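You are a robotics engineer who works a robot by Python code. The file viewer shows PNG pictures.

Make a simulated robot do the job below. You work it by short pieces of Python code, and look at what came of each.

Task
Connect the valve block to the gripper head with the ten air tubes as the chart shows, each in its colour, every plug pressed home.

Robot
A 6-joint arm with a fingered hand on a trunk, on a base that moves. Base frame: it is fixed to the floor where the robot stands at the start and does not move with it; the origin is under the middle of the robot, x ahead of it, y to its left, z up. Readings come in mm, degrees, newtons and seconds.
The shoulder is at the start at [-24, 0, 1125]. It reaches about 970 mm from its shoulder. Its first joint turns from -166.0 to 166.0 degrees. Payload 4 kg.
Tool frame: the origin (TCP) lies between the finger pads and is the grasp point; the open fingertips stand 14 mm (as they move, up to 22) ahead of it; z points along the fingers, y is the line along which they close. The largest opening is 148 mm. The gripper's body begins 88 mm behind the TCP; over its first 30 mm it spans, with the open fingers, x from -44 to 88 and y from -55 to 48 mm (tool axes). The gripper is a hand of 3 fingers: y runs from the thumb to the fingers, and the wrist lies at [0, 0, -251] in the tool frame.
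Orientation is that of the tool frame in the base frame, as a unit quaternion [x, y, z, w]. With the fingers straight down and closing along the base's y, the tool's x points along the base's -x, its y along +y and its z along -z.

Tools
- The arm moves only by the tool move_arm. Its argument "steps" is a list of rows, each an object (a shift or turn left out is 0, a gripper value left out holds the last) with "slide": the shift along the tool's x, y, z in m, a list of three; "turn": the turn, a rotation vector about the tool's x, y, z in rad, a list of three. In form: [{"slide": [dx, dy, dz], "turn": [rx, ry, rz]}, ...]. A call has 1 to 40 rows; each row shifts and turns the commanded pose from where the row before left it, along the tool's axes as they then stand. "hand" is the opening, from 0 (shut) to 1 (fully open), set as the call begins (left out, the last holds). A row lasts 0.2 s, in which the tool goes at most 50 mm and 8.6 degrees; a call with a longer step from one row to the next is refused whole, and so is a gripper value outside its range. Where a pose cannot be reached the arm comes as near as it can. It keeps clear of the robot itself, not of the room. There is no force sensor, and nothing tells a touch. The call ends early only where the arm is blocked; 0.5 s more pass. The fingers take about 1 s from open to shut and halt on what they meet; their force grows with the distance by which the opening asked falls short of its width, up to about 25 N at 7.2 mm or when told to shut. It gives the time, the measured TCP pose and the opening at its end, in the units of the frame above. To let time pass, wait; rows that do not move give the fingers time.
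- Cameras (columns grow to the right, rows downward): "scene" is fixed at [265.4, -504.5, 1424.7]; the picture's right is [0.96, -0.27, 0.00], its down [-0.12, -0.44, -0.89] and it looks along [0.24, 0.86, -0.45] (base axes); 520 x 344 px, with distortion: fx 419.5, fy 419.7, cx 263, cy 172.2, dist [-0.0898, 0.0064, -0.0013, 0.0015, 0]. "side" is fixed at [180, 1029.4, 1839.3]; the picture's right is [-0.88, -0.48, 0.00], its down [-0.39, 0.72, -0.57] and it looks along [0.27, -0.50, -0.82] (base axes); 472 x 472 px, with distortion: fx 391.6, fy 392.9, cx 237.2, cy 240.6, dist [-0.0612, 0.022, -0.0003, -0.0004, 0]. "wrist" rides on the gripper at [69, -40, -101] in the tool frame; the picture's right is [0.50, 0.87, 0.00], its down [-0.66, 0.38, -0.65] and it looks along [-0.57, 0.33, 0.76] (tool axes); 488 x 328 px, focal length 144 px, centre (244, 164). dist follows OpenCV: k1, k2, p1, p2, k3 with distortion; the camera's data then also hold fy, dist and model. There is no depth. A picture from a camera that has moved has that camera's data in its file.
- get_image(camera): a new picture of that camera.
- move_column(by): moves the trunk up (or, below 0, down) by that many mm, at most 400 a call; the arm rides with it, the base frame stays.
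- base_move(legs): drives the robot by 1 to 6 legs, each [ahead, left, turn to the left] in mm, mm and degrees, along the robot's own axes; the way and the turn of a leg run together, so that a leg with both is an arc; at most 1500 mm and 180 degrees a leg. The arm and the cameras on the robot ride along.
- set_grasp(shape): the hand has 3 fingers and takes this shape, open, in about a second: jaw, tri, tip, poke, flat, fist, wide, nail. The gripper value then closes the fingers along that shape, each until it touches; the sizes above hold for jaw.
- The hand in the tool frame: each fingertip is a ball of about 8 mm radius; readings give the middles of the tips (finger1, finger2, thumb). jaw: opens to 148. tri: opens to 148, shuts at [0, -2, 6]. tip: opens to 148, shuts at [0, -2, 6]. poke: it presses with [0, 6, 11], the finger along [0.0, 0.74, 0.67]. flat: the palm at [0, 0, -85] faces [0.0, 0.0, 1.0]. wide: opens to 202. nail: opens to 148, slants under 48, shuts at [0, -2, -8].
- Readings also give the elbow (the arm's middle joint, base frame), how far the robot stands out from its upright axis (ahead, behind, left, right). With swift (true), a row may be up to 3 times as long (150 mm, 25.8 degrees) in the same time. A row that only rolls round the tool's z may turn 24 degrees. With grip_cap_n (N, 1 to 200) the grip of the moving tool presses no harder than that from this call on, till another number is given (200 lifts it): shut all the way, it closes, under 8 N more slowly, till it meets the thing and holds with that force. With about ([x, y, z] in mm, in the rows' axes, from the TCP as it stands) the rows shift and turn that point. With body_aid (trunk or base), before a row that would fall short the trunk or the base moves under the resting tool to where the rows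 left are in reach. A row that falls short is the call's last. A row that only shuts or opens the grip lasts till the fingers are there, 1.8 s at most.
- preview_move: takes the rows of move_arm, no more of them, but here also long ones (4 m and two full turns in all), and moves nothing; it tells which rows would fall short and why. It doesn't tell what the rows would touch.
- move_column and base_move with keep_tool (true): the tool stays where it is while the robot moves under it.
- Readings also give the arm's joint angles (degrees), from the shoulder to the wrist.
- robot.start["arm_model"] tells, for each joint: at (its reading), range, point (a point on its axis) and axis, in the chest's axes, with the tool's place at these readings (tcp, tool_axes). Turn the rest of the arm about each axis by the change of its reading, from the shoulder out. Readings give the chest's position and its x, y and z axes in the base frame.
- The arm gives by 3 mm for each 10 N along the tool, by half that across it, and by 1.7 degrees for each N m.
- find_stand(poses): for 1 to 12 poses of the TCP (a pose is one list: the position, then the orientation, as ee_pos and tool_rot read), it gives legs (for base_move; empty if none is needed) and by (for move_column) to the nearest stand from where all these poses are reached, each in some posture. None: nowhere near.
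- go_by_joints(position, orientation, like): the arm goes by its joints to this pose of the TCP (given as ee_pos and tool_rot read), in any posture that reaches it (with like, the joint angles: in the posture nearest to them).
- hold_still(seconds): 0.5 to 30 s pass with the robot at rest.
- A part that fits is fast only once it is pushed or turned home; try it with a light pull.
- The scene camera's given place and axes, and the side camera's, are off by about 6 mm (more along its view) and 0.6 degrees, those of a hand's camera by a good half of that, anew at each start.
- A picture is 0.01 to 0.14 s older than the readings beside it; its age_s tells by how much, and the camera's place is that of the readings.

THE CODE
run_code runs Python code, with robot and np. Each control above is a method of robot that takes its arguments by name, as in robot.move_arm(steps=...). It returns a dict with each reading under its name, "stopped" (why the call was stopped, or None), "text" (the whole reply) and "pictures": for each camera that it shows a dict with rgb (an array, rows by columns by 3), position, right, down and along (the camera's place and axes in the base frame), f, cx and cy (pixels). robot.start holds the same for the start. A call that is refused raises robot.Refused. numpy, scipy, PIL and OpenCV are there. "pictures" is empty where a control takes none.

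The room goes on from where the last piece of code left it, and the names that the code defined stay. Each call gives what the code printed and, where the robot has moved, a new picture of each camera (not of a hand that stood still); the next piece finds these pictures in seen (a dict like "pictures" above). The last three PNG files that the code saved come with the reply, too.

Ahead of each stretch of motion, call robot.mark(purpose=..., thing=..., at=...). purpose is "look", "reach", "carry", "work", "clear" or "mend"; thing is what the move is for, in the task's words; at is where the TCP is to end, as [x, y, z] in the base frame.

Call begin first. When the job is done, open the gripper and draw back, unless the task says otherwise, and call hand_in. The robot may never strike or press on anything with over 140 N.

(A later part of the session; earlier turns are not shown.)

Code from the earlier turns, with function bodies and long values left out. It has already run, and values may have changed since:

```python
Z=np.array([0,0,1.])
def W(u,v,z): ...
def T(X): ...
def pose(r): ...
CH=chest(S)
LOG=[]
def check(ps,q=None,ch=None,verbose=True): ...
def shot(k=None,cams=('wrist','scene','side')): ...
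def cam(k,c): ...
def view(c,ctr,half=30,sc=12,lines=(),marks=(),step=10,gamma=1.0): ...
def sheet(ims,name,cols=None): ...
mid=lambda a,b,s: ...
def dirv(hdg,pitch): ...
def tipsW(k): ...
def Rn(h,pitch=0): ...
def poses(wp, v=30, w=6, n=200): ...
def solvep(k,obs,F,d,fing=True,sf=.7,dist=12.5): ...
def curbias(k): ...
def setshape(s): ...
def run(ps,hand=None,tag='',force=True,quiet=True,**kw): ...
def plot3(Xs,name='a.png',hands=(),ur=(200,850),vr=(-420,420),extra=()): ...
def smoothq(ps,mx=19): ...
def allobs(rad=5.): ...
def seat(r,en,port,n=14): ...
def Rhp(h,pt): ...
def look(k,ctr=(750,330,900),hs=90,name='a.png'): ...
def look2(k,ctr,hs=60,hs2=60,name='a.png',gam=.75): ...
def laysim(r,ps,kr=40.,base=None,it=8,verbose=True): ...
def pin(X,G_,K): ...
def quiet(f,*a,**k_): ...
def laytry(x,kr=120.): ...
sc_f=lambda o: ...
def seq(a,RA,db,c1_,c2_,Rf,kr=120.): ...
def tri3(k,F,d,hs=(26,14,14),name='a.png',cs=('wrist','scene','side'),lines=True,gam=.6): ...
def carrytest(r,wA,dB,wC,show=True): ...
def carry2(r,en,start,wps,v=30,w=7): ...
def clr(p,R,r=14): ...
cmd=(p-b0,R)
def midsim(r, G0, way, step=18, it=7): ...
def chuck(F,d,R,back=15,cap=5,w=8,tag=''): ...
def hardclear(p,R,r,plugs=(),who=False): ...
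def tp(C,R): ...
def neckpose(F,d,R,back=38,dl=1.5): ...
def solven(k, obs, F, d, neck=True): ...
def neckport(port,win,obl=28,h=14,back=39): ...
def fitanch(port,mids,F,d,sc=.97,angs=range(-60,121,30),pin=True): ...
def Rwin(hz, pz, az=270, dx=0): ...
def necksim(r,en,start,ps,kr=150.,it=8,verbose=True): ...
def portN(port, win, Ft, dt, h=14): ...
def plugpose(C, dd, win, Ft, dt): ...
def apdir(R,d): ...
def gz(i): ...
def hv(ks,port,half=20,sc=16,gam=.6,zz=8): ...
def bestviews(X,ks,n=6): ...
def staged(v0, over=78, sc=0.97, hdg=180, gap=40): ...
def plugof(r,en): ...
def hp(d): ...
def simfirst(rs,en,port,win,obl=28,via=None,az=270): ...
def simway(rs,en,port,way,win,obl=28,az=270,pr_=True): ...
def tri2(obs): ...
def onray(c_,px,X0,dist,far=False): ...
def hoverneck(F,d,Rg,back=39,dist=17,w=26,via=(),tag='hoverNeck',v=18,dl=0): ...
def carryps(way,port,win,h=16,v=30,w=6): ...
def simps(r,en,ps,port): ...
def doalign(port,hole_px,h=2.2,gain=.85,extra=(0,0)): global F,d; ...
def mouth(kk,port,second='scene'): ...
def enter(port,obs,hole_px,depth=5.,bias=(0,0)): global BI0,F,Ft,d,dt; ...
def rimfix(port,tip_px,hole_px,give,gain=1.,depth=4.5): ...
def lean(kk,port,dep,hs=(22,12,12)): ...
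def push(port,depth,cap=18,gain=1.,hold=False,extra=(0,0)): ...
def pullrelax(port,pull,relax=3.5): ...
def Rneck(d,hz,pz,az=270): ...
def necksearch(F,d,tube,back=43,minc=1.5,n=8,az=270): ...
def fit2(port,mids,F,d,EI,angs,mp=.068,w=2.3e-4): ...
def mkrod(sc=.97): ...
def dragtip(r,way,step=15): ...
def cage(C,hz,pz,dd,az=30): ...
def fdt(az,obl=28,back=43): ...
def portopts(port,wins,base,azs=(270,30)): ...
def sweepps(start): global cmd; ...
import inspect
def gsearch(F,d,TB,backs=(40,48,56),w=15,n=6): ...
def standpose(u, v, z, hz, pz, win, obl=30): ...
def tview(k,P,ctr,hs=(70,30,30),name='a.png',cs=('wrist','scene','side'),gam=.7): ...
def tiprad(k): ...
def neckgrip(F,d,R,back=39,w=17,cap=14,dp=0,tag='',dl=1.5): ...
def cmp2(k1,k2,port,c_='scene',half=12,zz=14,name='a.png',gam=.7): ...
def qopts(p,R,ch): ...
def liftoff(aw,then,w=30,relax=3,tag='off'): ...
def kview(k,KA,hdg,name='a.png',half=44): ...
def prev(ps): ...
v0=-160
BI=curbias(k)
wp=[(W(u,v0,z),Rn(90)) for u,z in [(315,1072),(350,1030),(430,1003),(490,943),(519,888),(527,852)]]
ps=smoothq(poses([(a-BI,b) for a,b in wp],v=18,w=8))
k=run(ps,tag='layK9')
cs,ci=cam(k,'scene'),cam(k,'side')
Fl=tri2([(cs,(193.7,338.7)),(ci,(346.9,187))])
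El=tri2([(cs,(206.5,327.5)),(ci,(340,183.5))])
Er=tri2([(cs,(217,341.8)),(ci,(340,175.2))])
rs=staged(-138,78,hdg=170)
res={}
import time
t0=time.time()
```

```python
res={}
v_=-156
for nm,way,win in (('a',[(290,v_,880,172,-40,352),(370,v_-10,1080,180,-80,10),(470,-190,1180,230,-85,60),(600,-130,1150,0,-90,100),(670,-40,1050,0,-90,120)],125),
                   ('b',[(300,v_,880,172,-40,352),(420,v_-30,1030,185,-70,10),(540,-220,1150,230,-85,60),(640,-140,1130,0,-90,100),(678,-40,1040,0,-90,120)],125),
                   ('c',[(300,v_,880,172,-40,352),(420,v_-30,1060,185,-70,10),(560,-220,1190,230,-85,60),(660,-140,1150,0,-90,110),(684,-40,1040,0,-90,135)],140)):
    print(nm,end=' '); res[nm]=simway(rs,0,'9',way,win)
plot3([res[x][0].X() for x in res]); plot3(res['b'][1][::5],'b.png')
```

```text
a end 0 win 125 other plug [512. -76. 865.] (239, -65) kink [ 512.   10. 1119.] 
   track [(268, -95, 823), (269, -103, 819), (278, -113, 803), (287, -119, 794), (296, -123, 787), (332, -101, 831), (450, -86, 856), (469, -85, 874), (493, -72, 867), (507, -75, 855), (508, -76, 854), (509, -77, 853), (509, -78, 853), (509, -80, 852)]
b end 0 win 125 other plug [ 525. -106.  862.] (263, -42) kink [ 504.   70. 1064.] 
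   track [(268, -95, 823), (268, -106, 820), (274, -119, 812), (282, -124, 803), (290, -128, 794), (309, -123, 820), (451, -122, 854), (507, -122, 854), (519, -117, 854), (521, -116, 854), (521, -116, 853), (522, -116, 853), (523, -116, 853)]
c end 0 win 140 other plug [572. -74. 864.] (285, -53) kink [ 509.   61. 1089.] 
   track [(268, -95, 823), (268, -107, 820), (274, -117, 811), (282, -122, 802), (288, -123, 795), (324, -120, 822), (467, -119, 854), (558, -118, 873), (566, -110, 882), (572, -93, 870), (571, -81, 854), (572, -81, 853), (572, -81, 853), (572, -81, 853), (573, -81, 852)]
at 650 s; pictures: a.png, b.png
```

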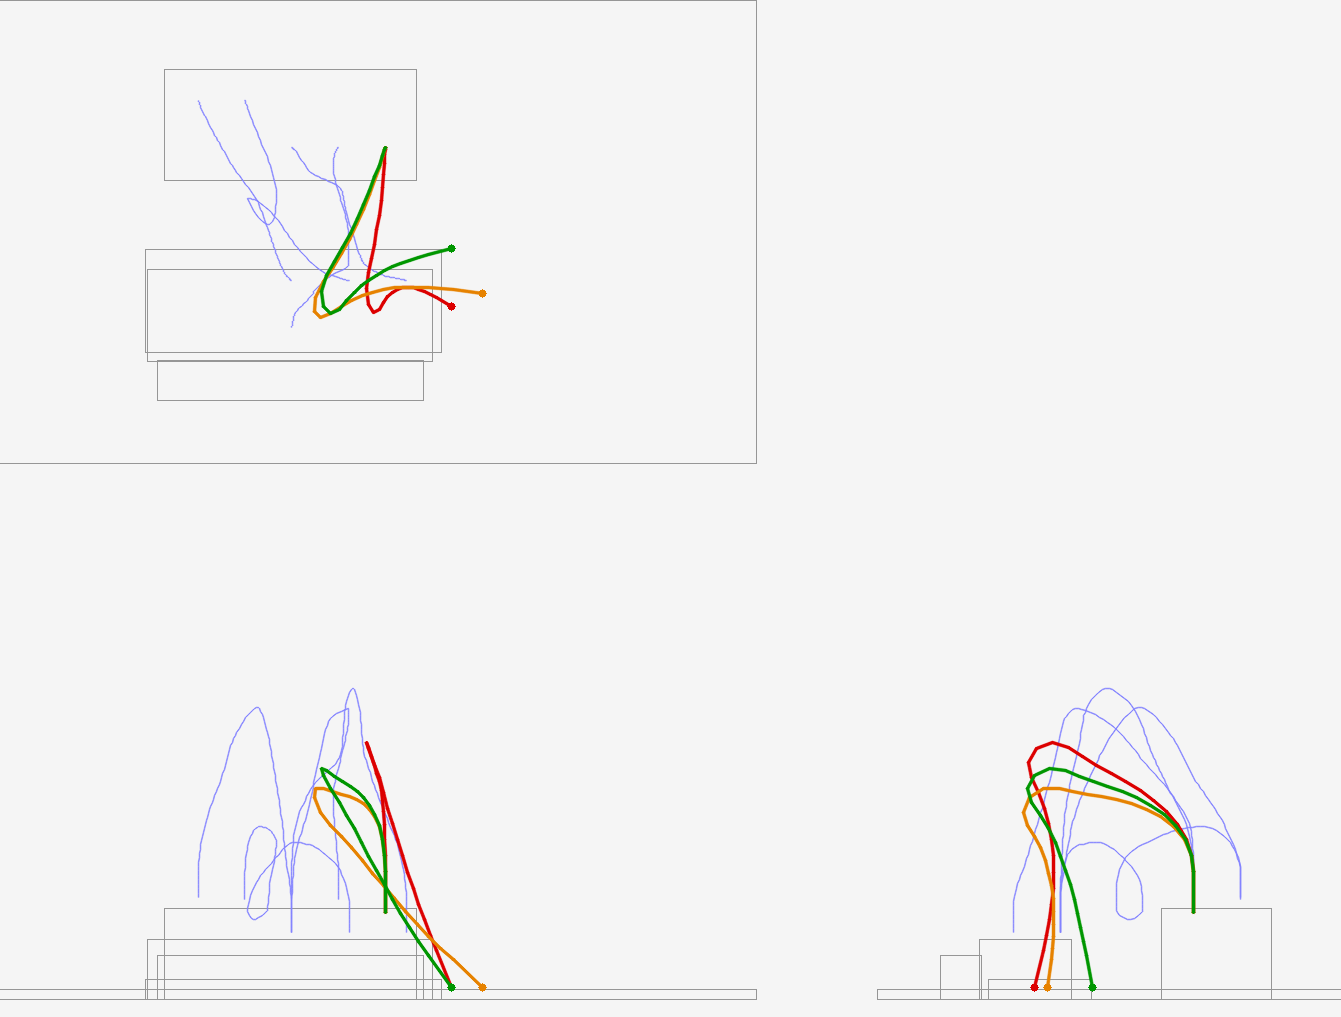

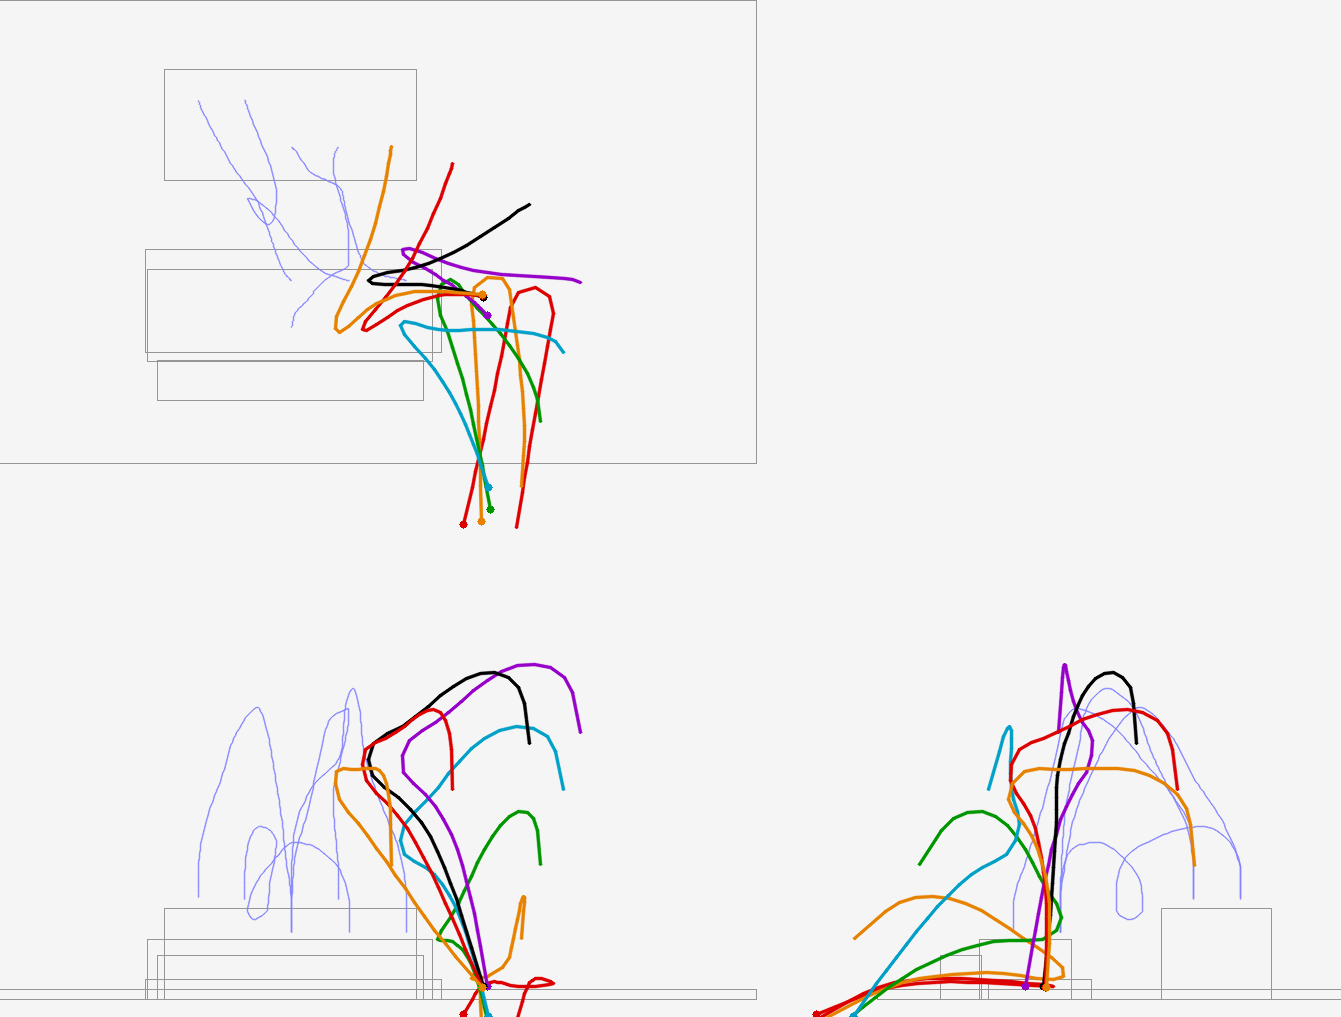

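```python
res={}
for nm,way,win in (('a',[(300,v_-10,880,165,-40,345),(400,-260,1020,150,-70,350),(500,-340,1120,230,-88,60),(620,-220,1130,0,-90,120),(678,-60,1050,0,-90,142)],146),
                   ('b',[(300,v_-10,880,172,-40,352),(400,-250,1020,190,-70,30),(510,-320,1130,250,-88,110),(630,-200,1130,0,-90,145),(678,-60,1050,0,-90,148)],148),
                   ('c',[(300,v_-10,880,172,-40,352),(380,-250,1040,190,-70,30),(460,-300,1170,250,-88,120),(590,-200,1160,0,-90,148),(672,-60,1050,0,-90,148)],148)):
    print(nm,end=' '); res[nm]=simway(rs,0,'9',way,win)
plot3([res[x][0].X() for x in res]); plot3(res['b'][1][::6],'b.png')
```

```text
a end 0 win 146 other plug [ 491. -206.  858.] (256, -23) kink [ 485.   18. 1002.] 
   track [(268, -95, 823), (269, -101, 820), (274, -102, 812), (282, -103, 802), (290, -103, 793), (305, -125, 803), (332, -156, 828), (332, -159, 845), (332, -171, 849), (410, -226, 854), (438, -231, 854), (471, -227, 854), (479, -224, 854), (482, -223, 853), (484, -222, 853), (485, -221, 853)]
b end 0 win 148 other plug [ 561. -165.  825.] (278, -69) kink [ 507.  -89. 1078.] 
   track [(268, -95, 823), (268, -105, 820), (274, -113, 810), (284, -117, 798), (293, -117, 788), (303, -113, 781), (343, -157, 814), (448, -211, 812), (448, -217, 814), (449, -218, 814), (459, -220, 814), (495, -212, 814), (562, -164, 811), (562, -165, 811), (560, -169, 811), (561, -172, 812)]
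c end 0 win 148 other plug [ 540. -139.  824.] (270, -72) kink [ 499.  -65. 1080.] 
   track [(268, -96, 823), (268, -105, 820), (275, -112, 808), (285, -114, 797), (295, -114, 787), (305, -113, 781), (396, -171, 812), (427, -181, 815), (427, -181, 815), (427, -181, 815), (427, -182, 815), (428, -182, 815), (431, -181, 815), (541, -139, 812), (541, -140, 811), (540, -143, 811), (540, -146, 812)]
at 650 s; pictures: a.png, b.png
```

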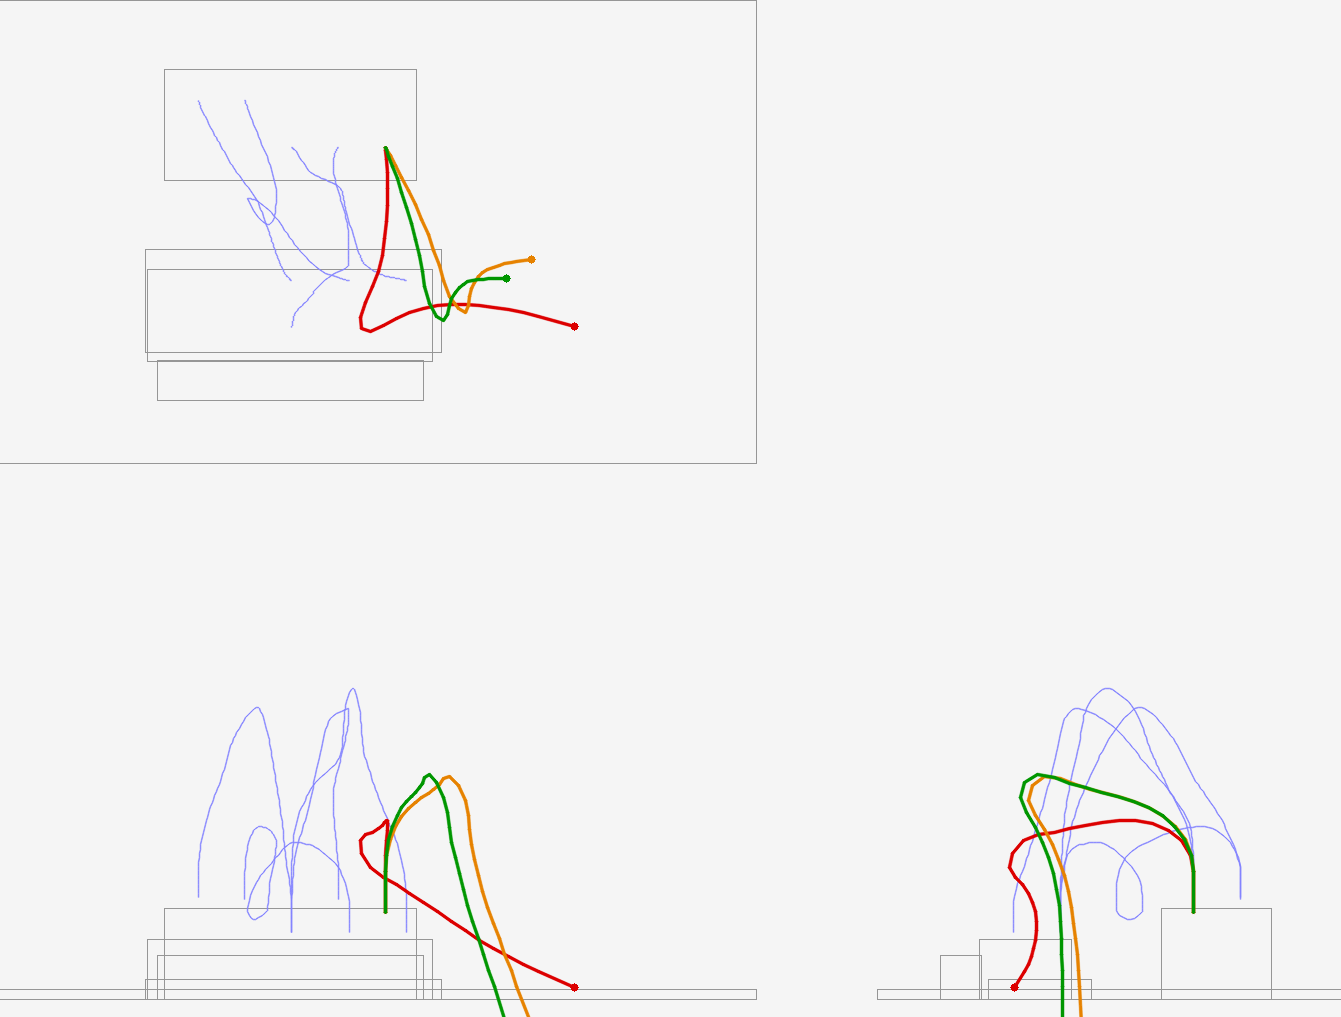

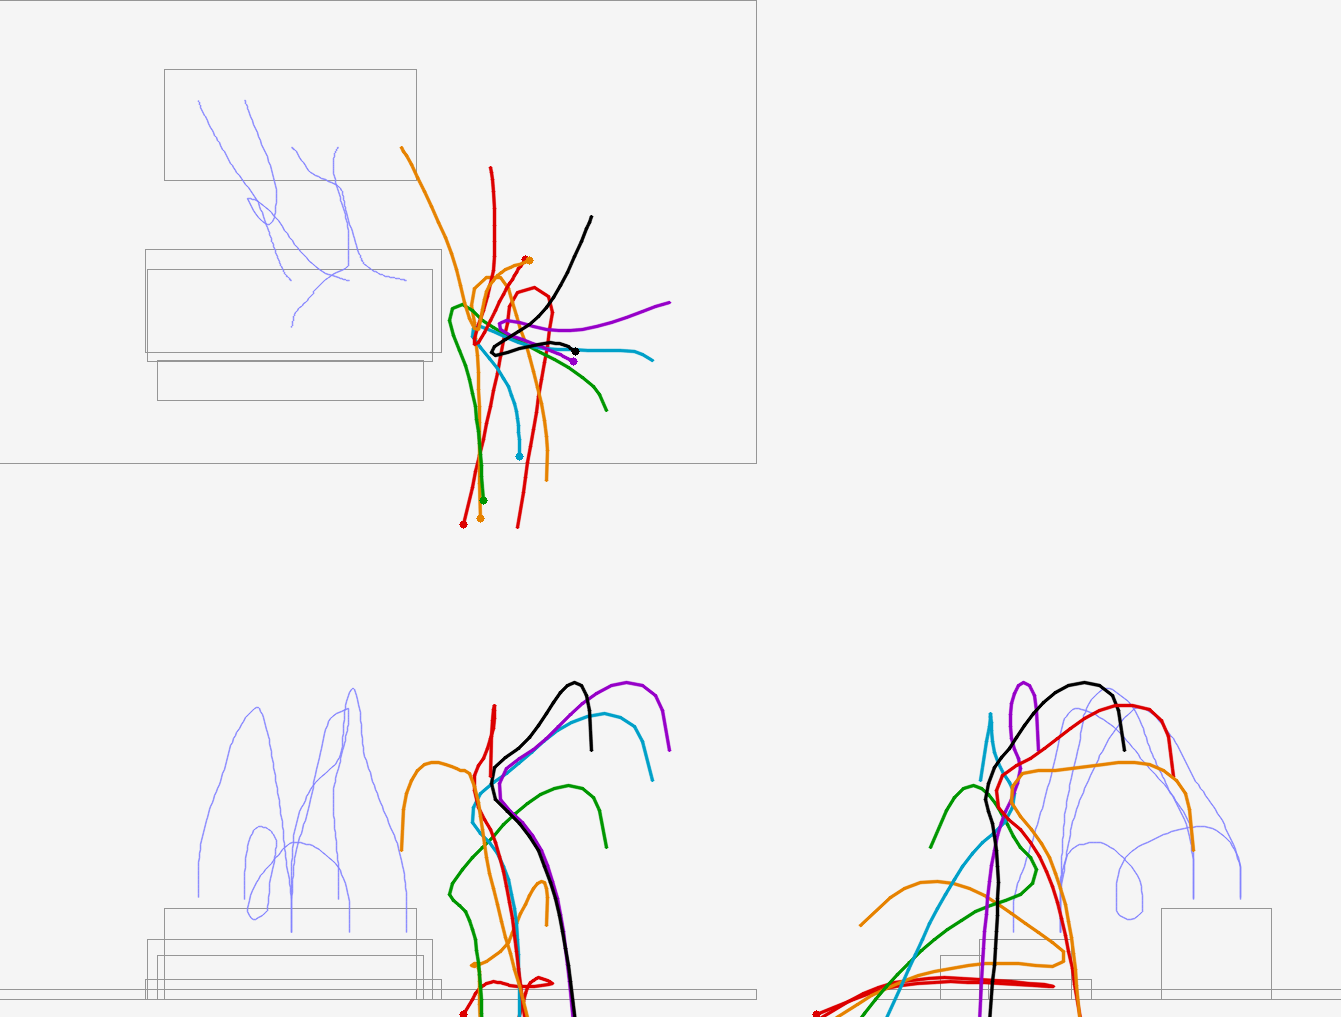

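```python
d=dirv(170,-25); F=Er+31.3*d; print(T(F).round())
Rg=Rneck(d,170,-57,270); pg,_=neckpose(F,d,Rg,back=40,dl=0); print(T(pg).round(),qopts(pg,Rg,CH))
robot.mark(purpose='reach',thing='first plug of the blue tube for 9-D',at=list(map(float,pg)))
p,R=cmd
run([(p,R)]*2,hand=24/148,tag='loosenK9')
ps=smoothq(poses([(p+Z*28,R),(W(460,-175,930)-BI,mid(R,Rg,.45)),(W(365,-168,935)-BI,mid(R,Rg,.9))],v=30,w=7)); check(ps); prev(ps)
k=run(ps,tag='offK9'); setshape('jaw'); k=len(LOG)-1; shot(k); LOG[k]['cmd']=(cmd[0].copy(),cmd[1].copy())
tri3(k,F,d,hs=(40,24,16))
```

```text
[ 258. -146.  829.]
[ 297. -153.  851.] [[41, 36, 122, -16, 46, -17]]
t=650.7 stop: None TCP(uvz) [ 528.07 -156.9   851.  ] err(uvz) [ 8.4   1.05 -4.98] rot [-0.26 -0.02  0.03] w 24.0 [[17.0, 9.6, -8.5], [-17.6, 9.5, -7.8], [-0.3, -19.9, -8.4]] q [ 32.  34. 110.   8.  29. -39.]
rows 9 ik True margin 33 maxdq 7 min|j5| 31 clear 36 table:fing q [ 39.  26. 114. -11.  60. -23.]
preview: every row is in reach | fingertips at the last pose, as now bent (base frame): [[405.0, 54.0, 937.0], [417.0, 21.0, 936.0], [387.0, 29.0, 951.0]]
t=653.0 stop: None TCP(uvz) [ 362.2  -167.02  934.7 ] err(uvz) [ 4.52 -1.07 -4.28] rot [-0.03 -0.01 -0.02] w 24.0 [[17.0, 9.6, -8.5], [-17.6, 9.5, -7.8], [-0.3, -19.9, -8.4]] q [ 38.  27. 114. -11.  60. -23.]
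wrist {'tip': (215.9, 79.1), 'front': (219.7, 83.9), 'rear': (226.9, 93.0), 'end': (229.1, 95.8)}
scene {'tip': (196.6, 360.2), 'front': (202.9, 354.5), 'rear': (213.7, 344.7), 'end': (216.8, 341.9)}
side {'tip': (350.3, 180.4), 'front': (347.1, 178.8), 'rear': (341.5, 176.0), 'end': (339.9, 175.2)}
at 654 s; pictures: scene, wrist, side, a.png
```

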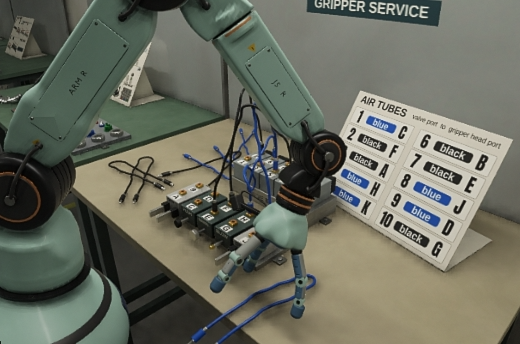

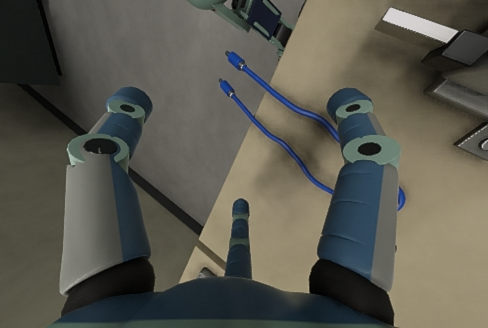

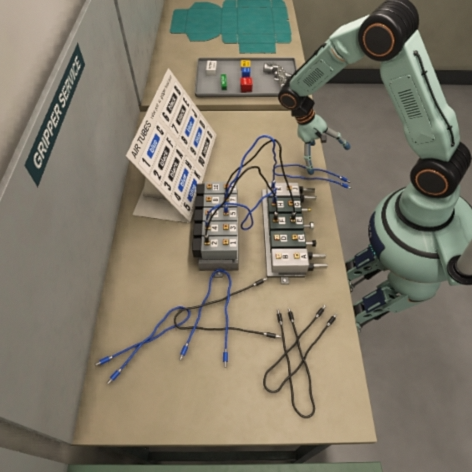

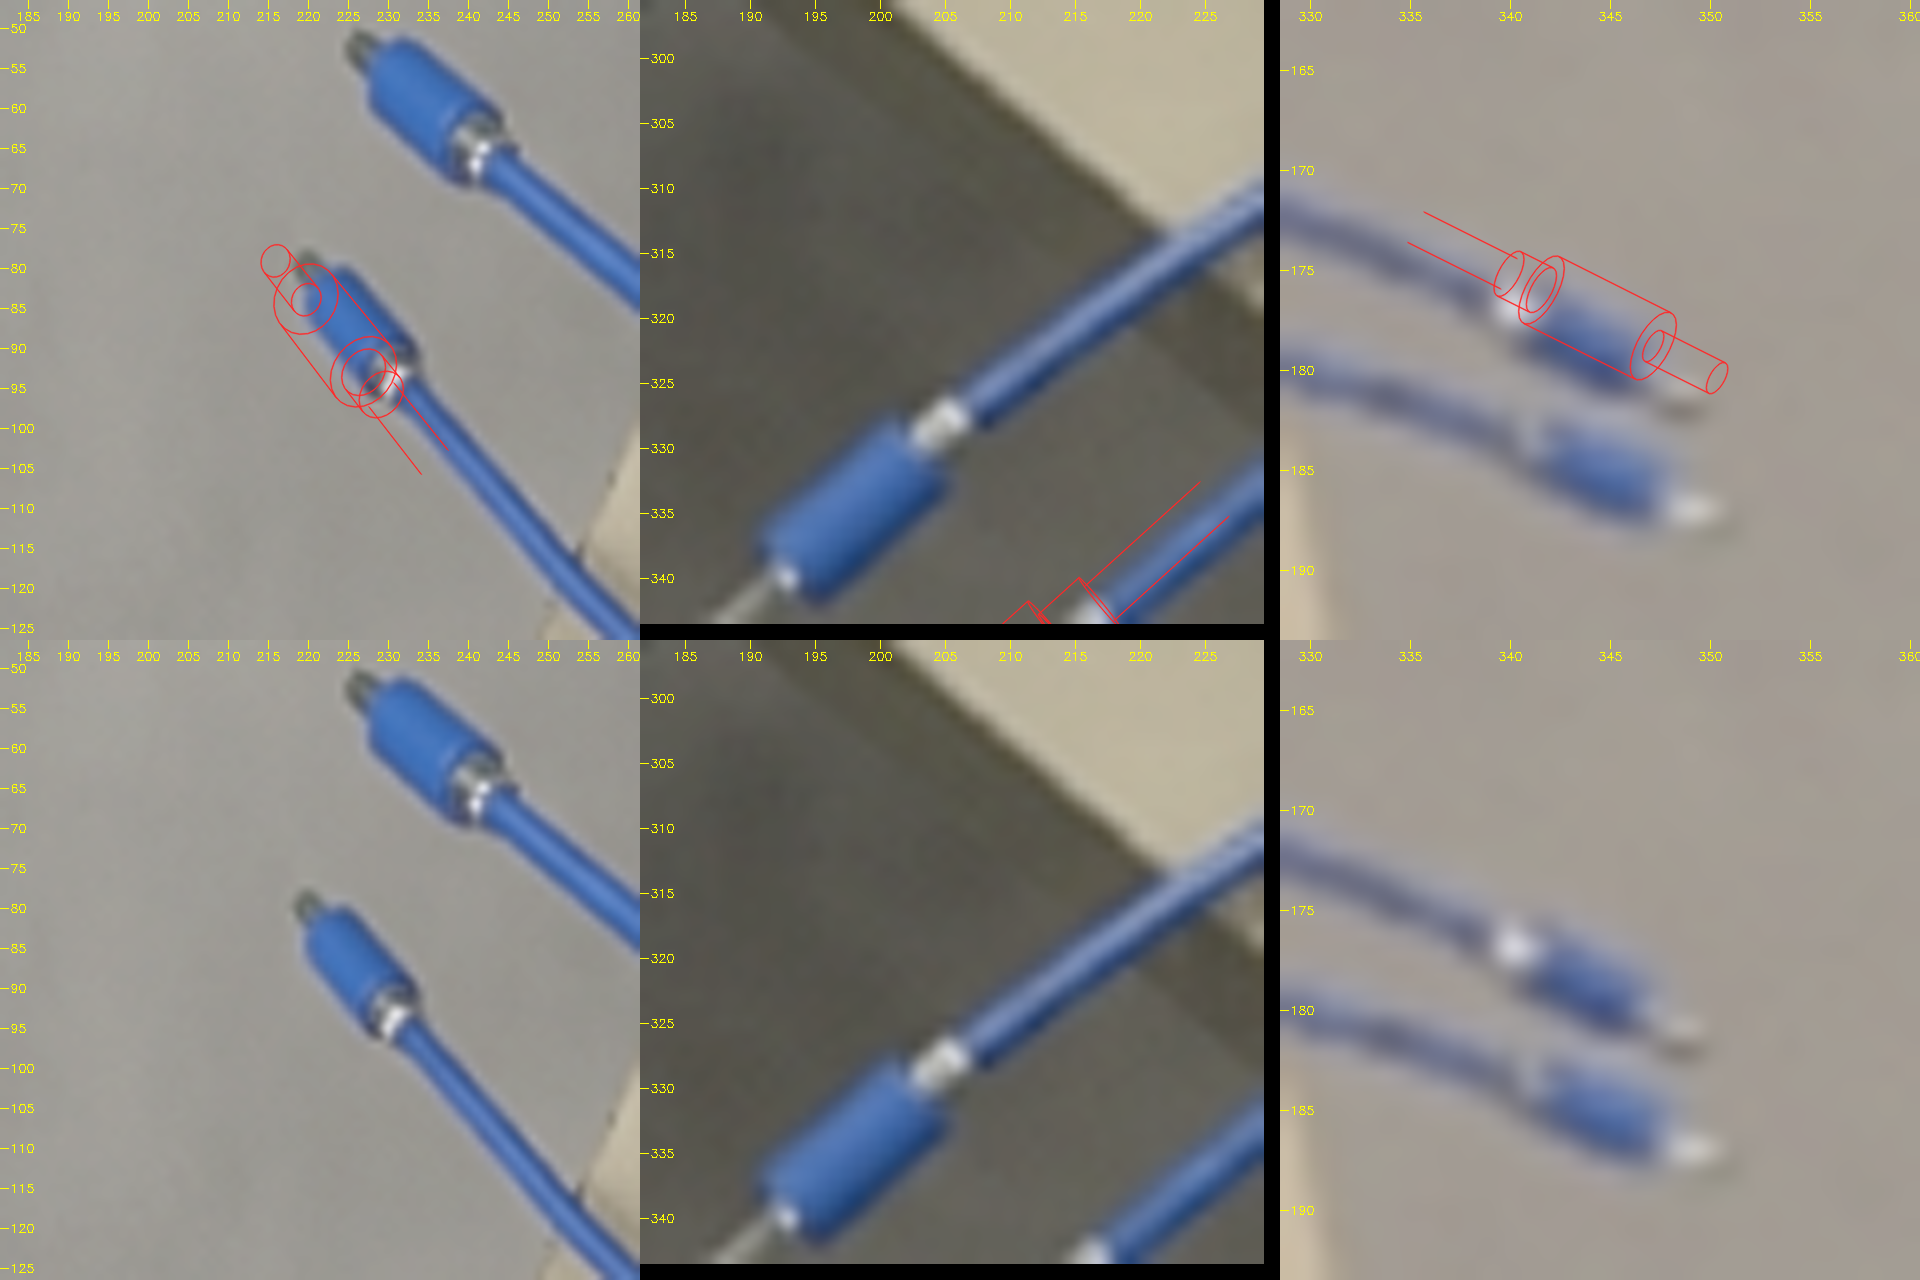

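```python
F,d=solvep(k,[('wrist','tip',(220,80)),('wrist','front',(223,83.5)),('wrist','rear',(229.5,92)),('wrist','end',(231.7,94.8)),('side','tip',(349.6,181.9)),('side','front',(346.6,180.2)),('side','rear',(341,177.4)),('side','end',(339.4,176.5)),('scene','end',(217,342.3))],F,d,fing=False); print(T(F).round(1),hp(d))
BI=curbias(k); Rg=Rneck(d,hp(d)[0],-58,270)
k=hoverneck(F,d,Rg,back=41,dist=16,w=22,tag='hoverNeck9',v=14)
print(T(curbias(k)).round(1)); tri3(k,F,d,hs=(32,16),cs=('wrist','side'))
```

```text
res [-0.5 -0.9  0.4  0.9  0.4  0.4  0.  -0.1 -0.6 -0.1 -0.7 -0.1 -0.1 -0.4  0.1 -0.3 -0.8  0.1]
[ 260.4 -144.6  823.4] (171, -29)
rows 9 hard 7.8 arch 144
t=656.2 stop: None TCP(uvz) [ 303.43 -150.78  863.6 ] err(uvz) [ 6.83 -0.82 -4.55] rot [ 0.02 -0.12 -0.27] w 26.5 [[16.0, 9.2, 5.0], [-15.4, 8.9, 4.2], [-0.6, -22.0, 6.4]] q [ 40.  33. 123. -16.  47. -19.]
[ 5.9 -1.2 -4.7]
wrist {'tip': (224.4, 111.9), 'front': (228.9, 119.2), 'rear': (237.8, 133.6), 'end': (240.6, 138.2)}
side {'tip': (349.3, 181.8), 'front': (346.3, 180.2), 'rear': (341.0, 177.2), 'end': (339.4, 176.4)}
at 656 s; pictures: scene, wrist, side, a.png
```

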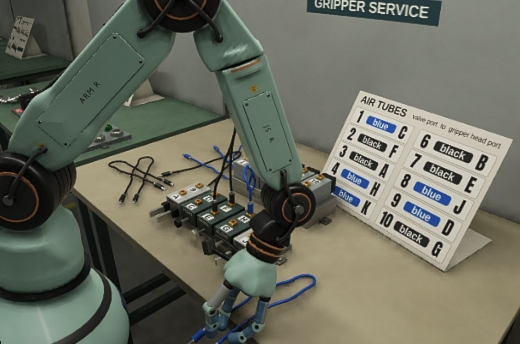

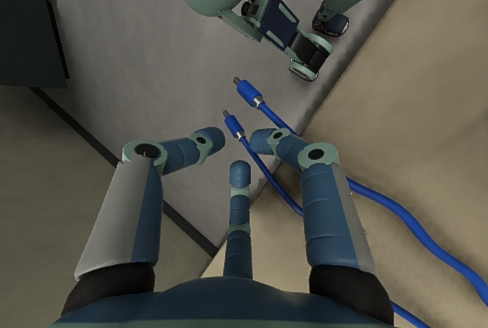

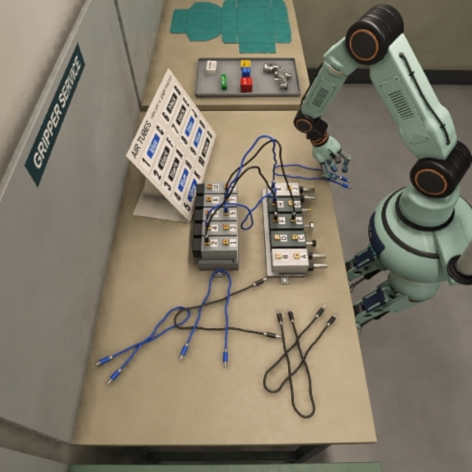

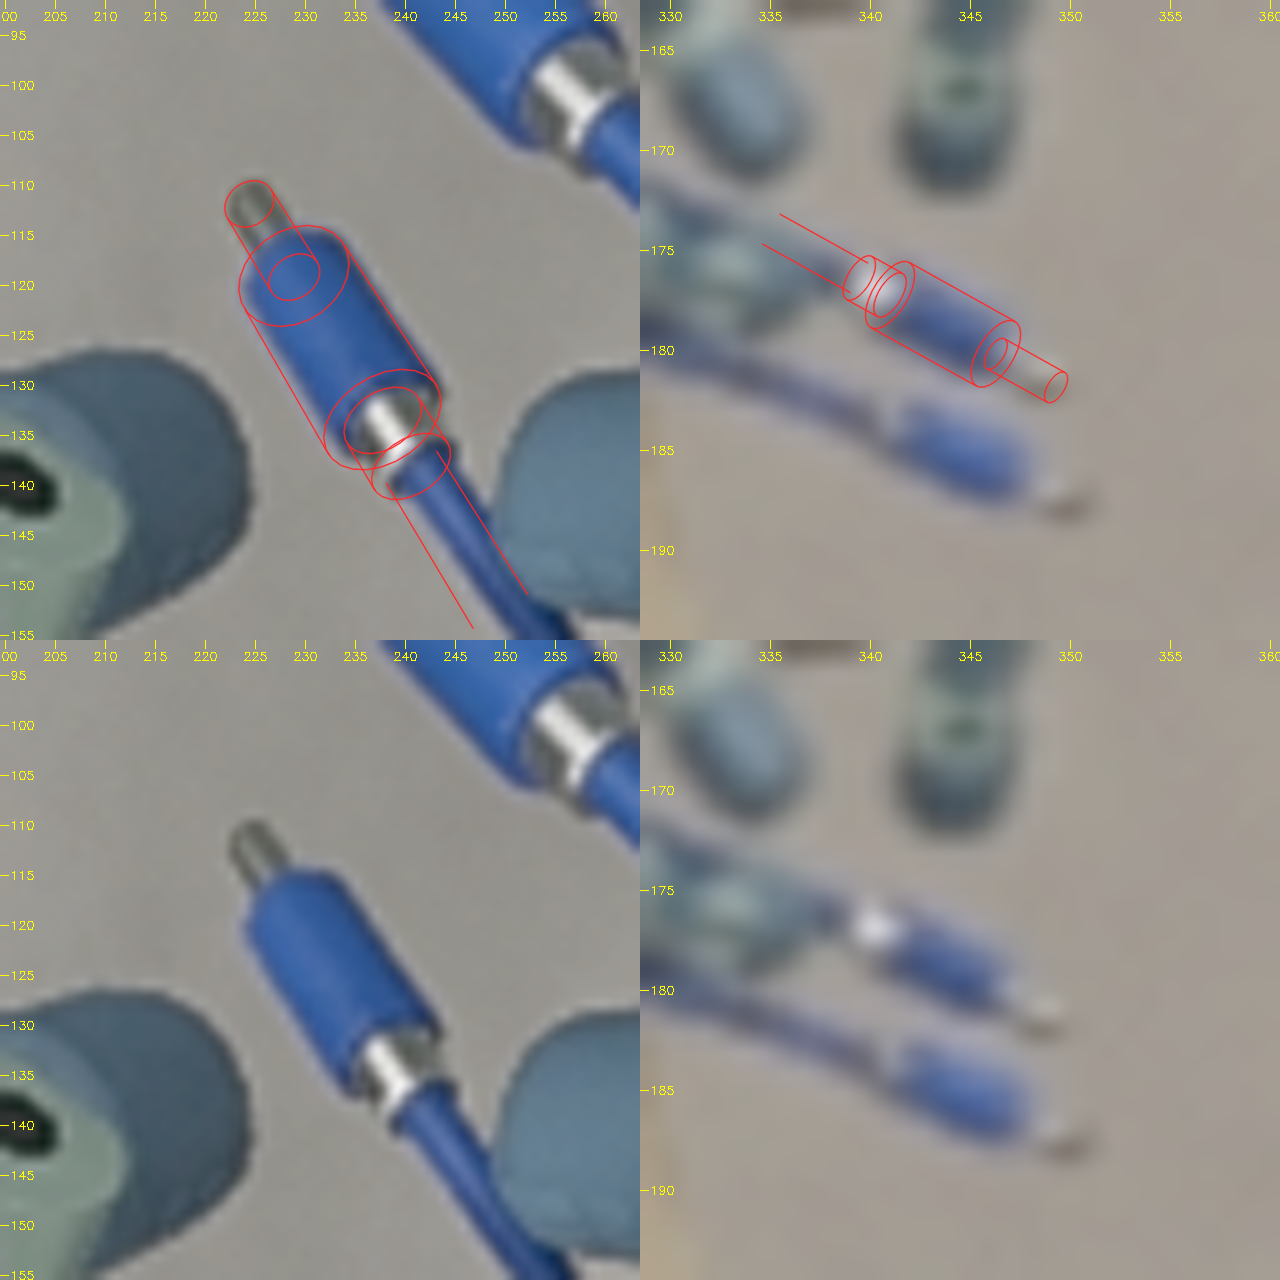

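```python
BI=curbias(k)
k=neckgrip(F,d,Rg,back=40,w=17,cap=14,dl=1.,tag='9'); print(tiprad(k))
tri3(k,F,d,hs=(32,16),cs=('wrist','side'))
```

```text
(-0.9, 'table', 'f0.8') [ -5.1   0.9 -15.1]
t=657.5 stop: None TCP(uvz) [ 298.78 -148.63  849.5 ] err(uvz) [ 7.31  0.39 -3.52] rot [ 0.38 -0.6  -0.32] w 15.9 [[14.3, 4.9, 6.3], [-13.6, 8.7, 6.3], [0.3, -16.8, 6.3]] q [ 41.  35. 123. -16.  45. -19.]
tips: dist to axis [15.4 13.7 16.8] along [-43.4 -45.1 -32.5]
t=659.0 stop: None TCP(uvz) [ 298.58 -148.18  848.6 ] err(uvz) [ 7.11  0.84 -4.42] rot [-0.14 -0.04 -0.29] w 0.0 [[6.1, 3.6, 8.3], [-5.6, 4.7, 7.8], [-0.5, -6.0, 8.0]] q [ 41.  35. 123. -17.  44. -18.]
tips: dist to axis [7.8 6.4 4.9] along [-39.1 -40.1 -34.7]
(np.float64(6.787895625185076), [np.float64(11.8), np.float64(11.9), np.float64(11.7)], array([0. , 0.8, 8. ]))
wrist {'tip': (219.4, 116.5), 'front': (224.0, 124.7), 'rear': (233.3, 141.0), 'end': (236.2, 146.2)}
side {'tip': (349.3, 181.8), 'front': (346.3, 180.2), 'rear': (341.0, 177.2), 'end': (339.4, 176.4)}
at 659 s; pictures: scene, wrist, side, a.png
```

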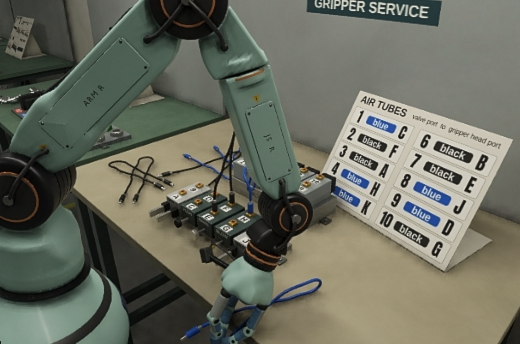

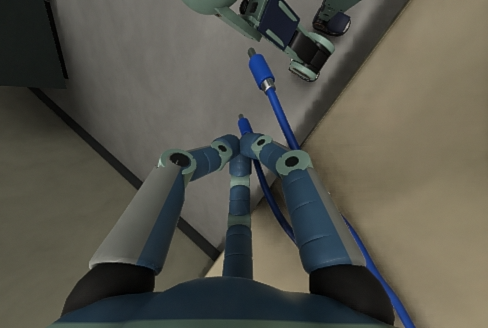

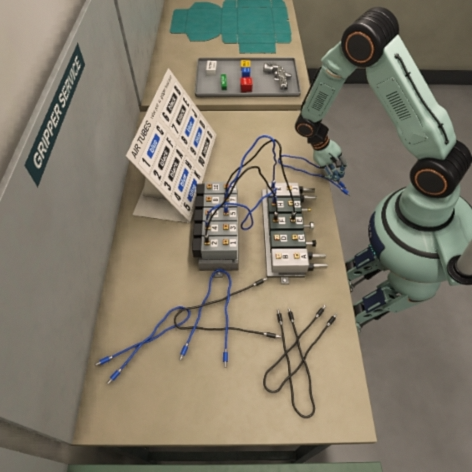

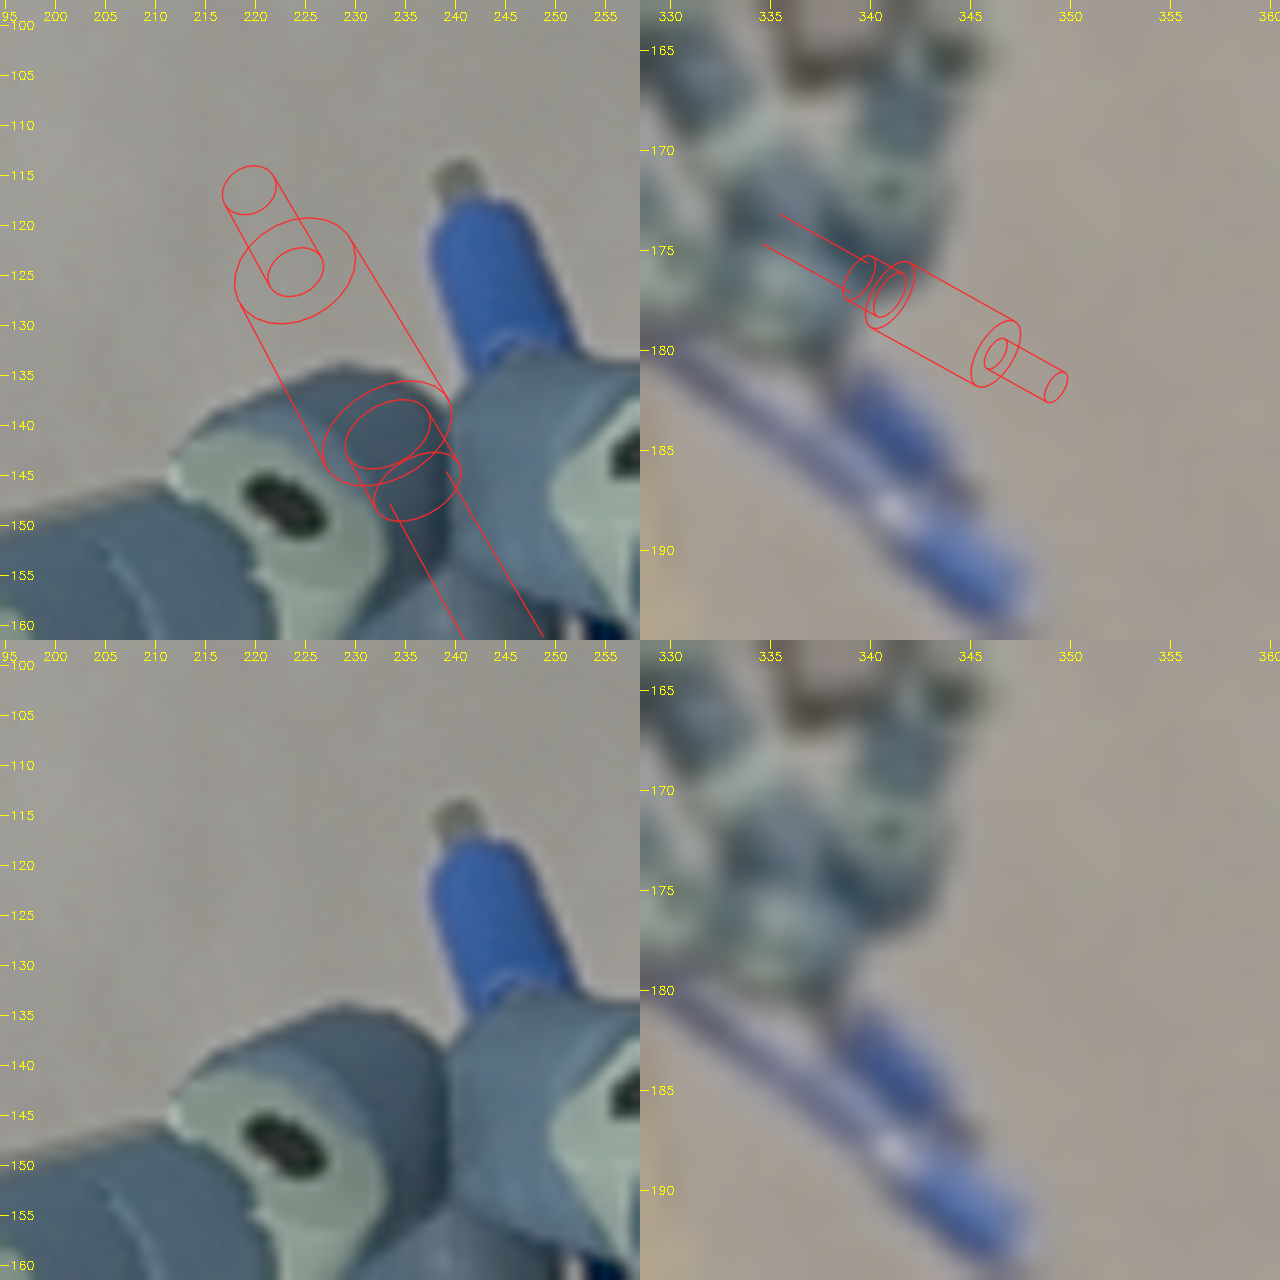

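```python
shot(k)
sheet([view(cam(kk,'wrist'),(260,160),120,4,gamma=.7,step=20) for kk in (k-1,k)],'a.png',2)
sheet([view(cam(kk,'scene'),(250,300),80,6,gamma=.7,step=10) for kk in (k-1,k)],'b.png',2)
sheet([view(cam(kk,'side'),(315,170),48,10,gamma=.7,step=10) for kk in (k-1,k)],'c.png',2)
```

```text
at 659 s; pictures: a.png, b.png, c.png
```

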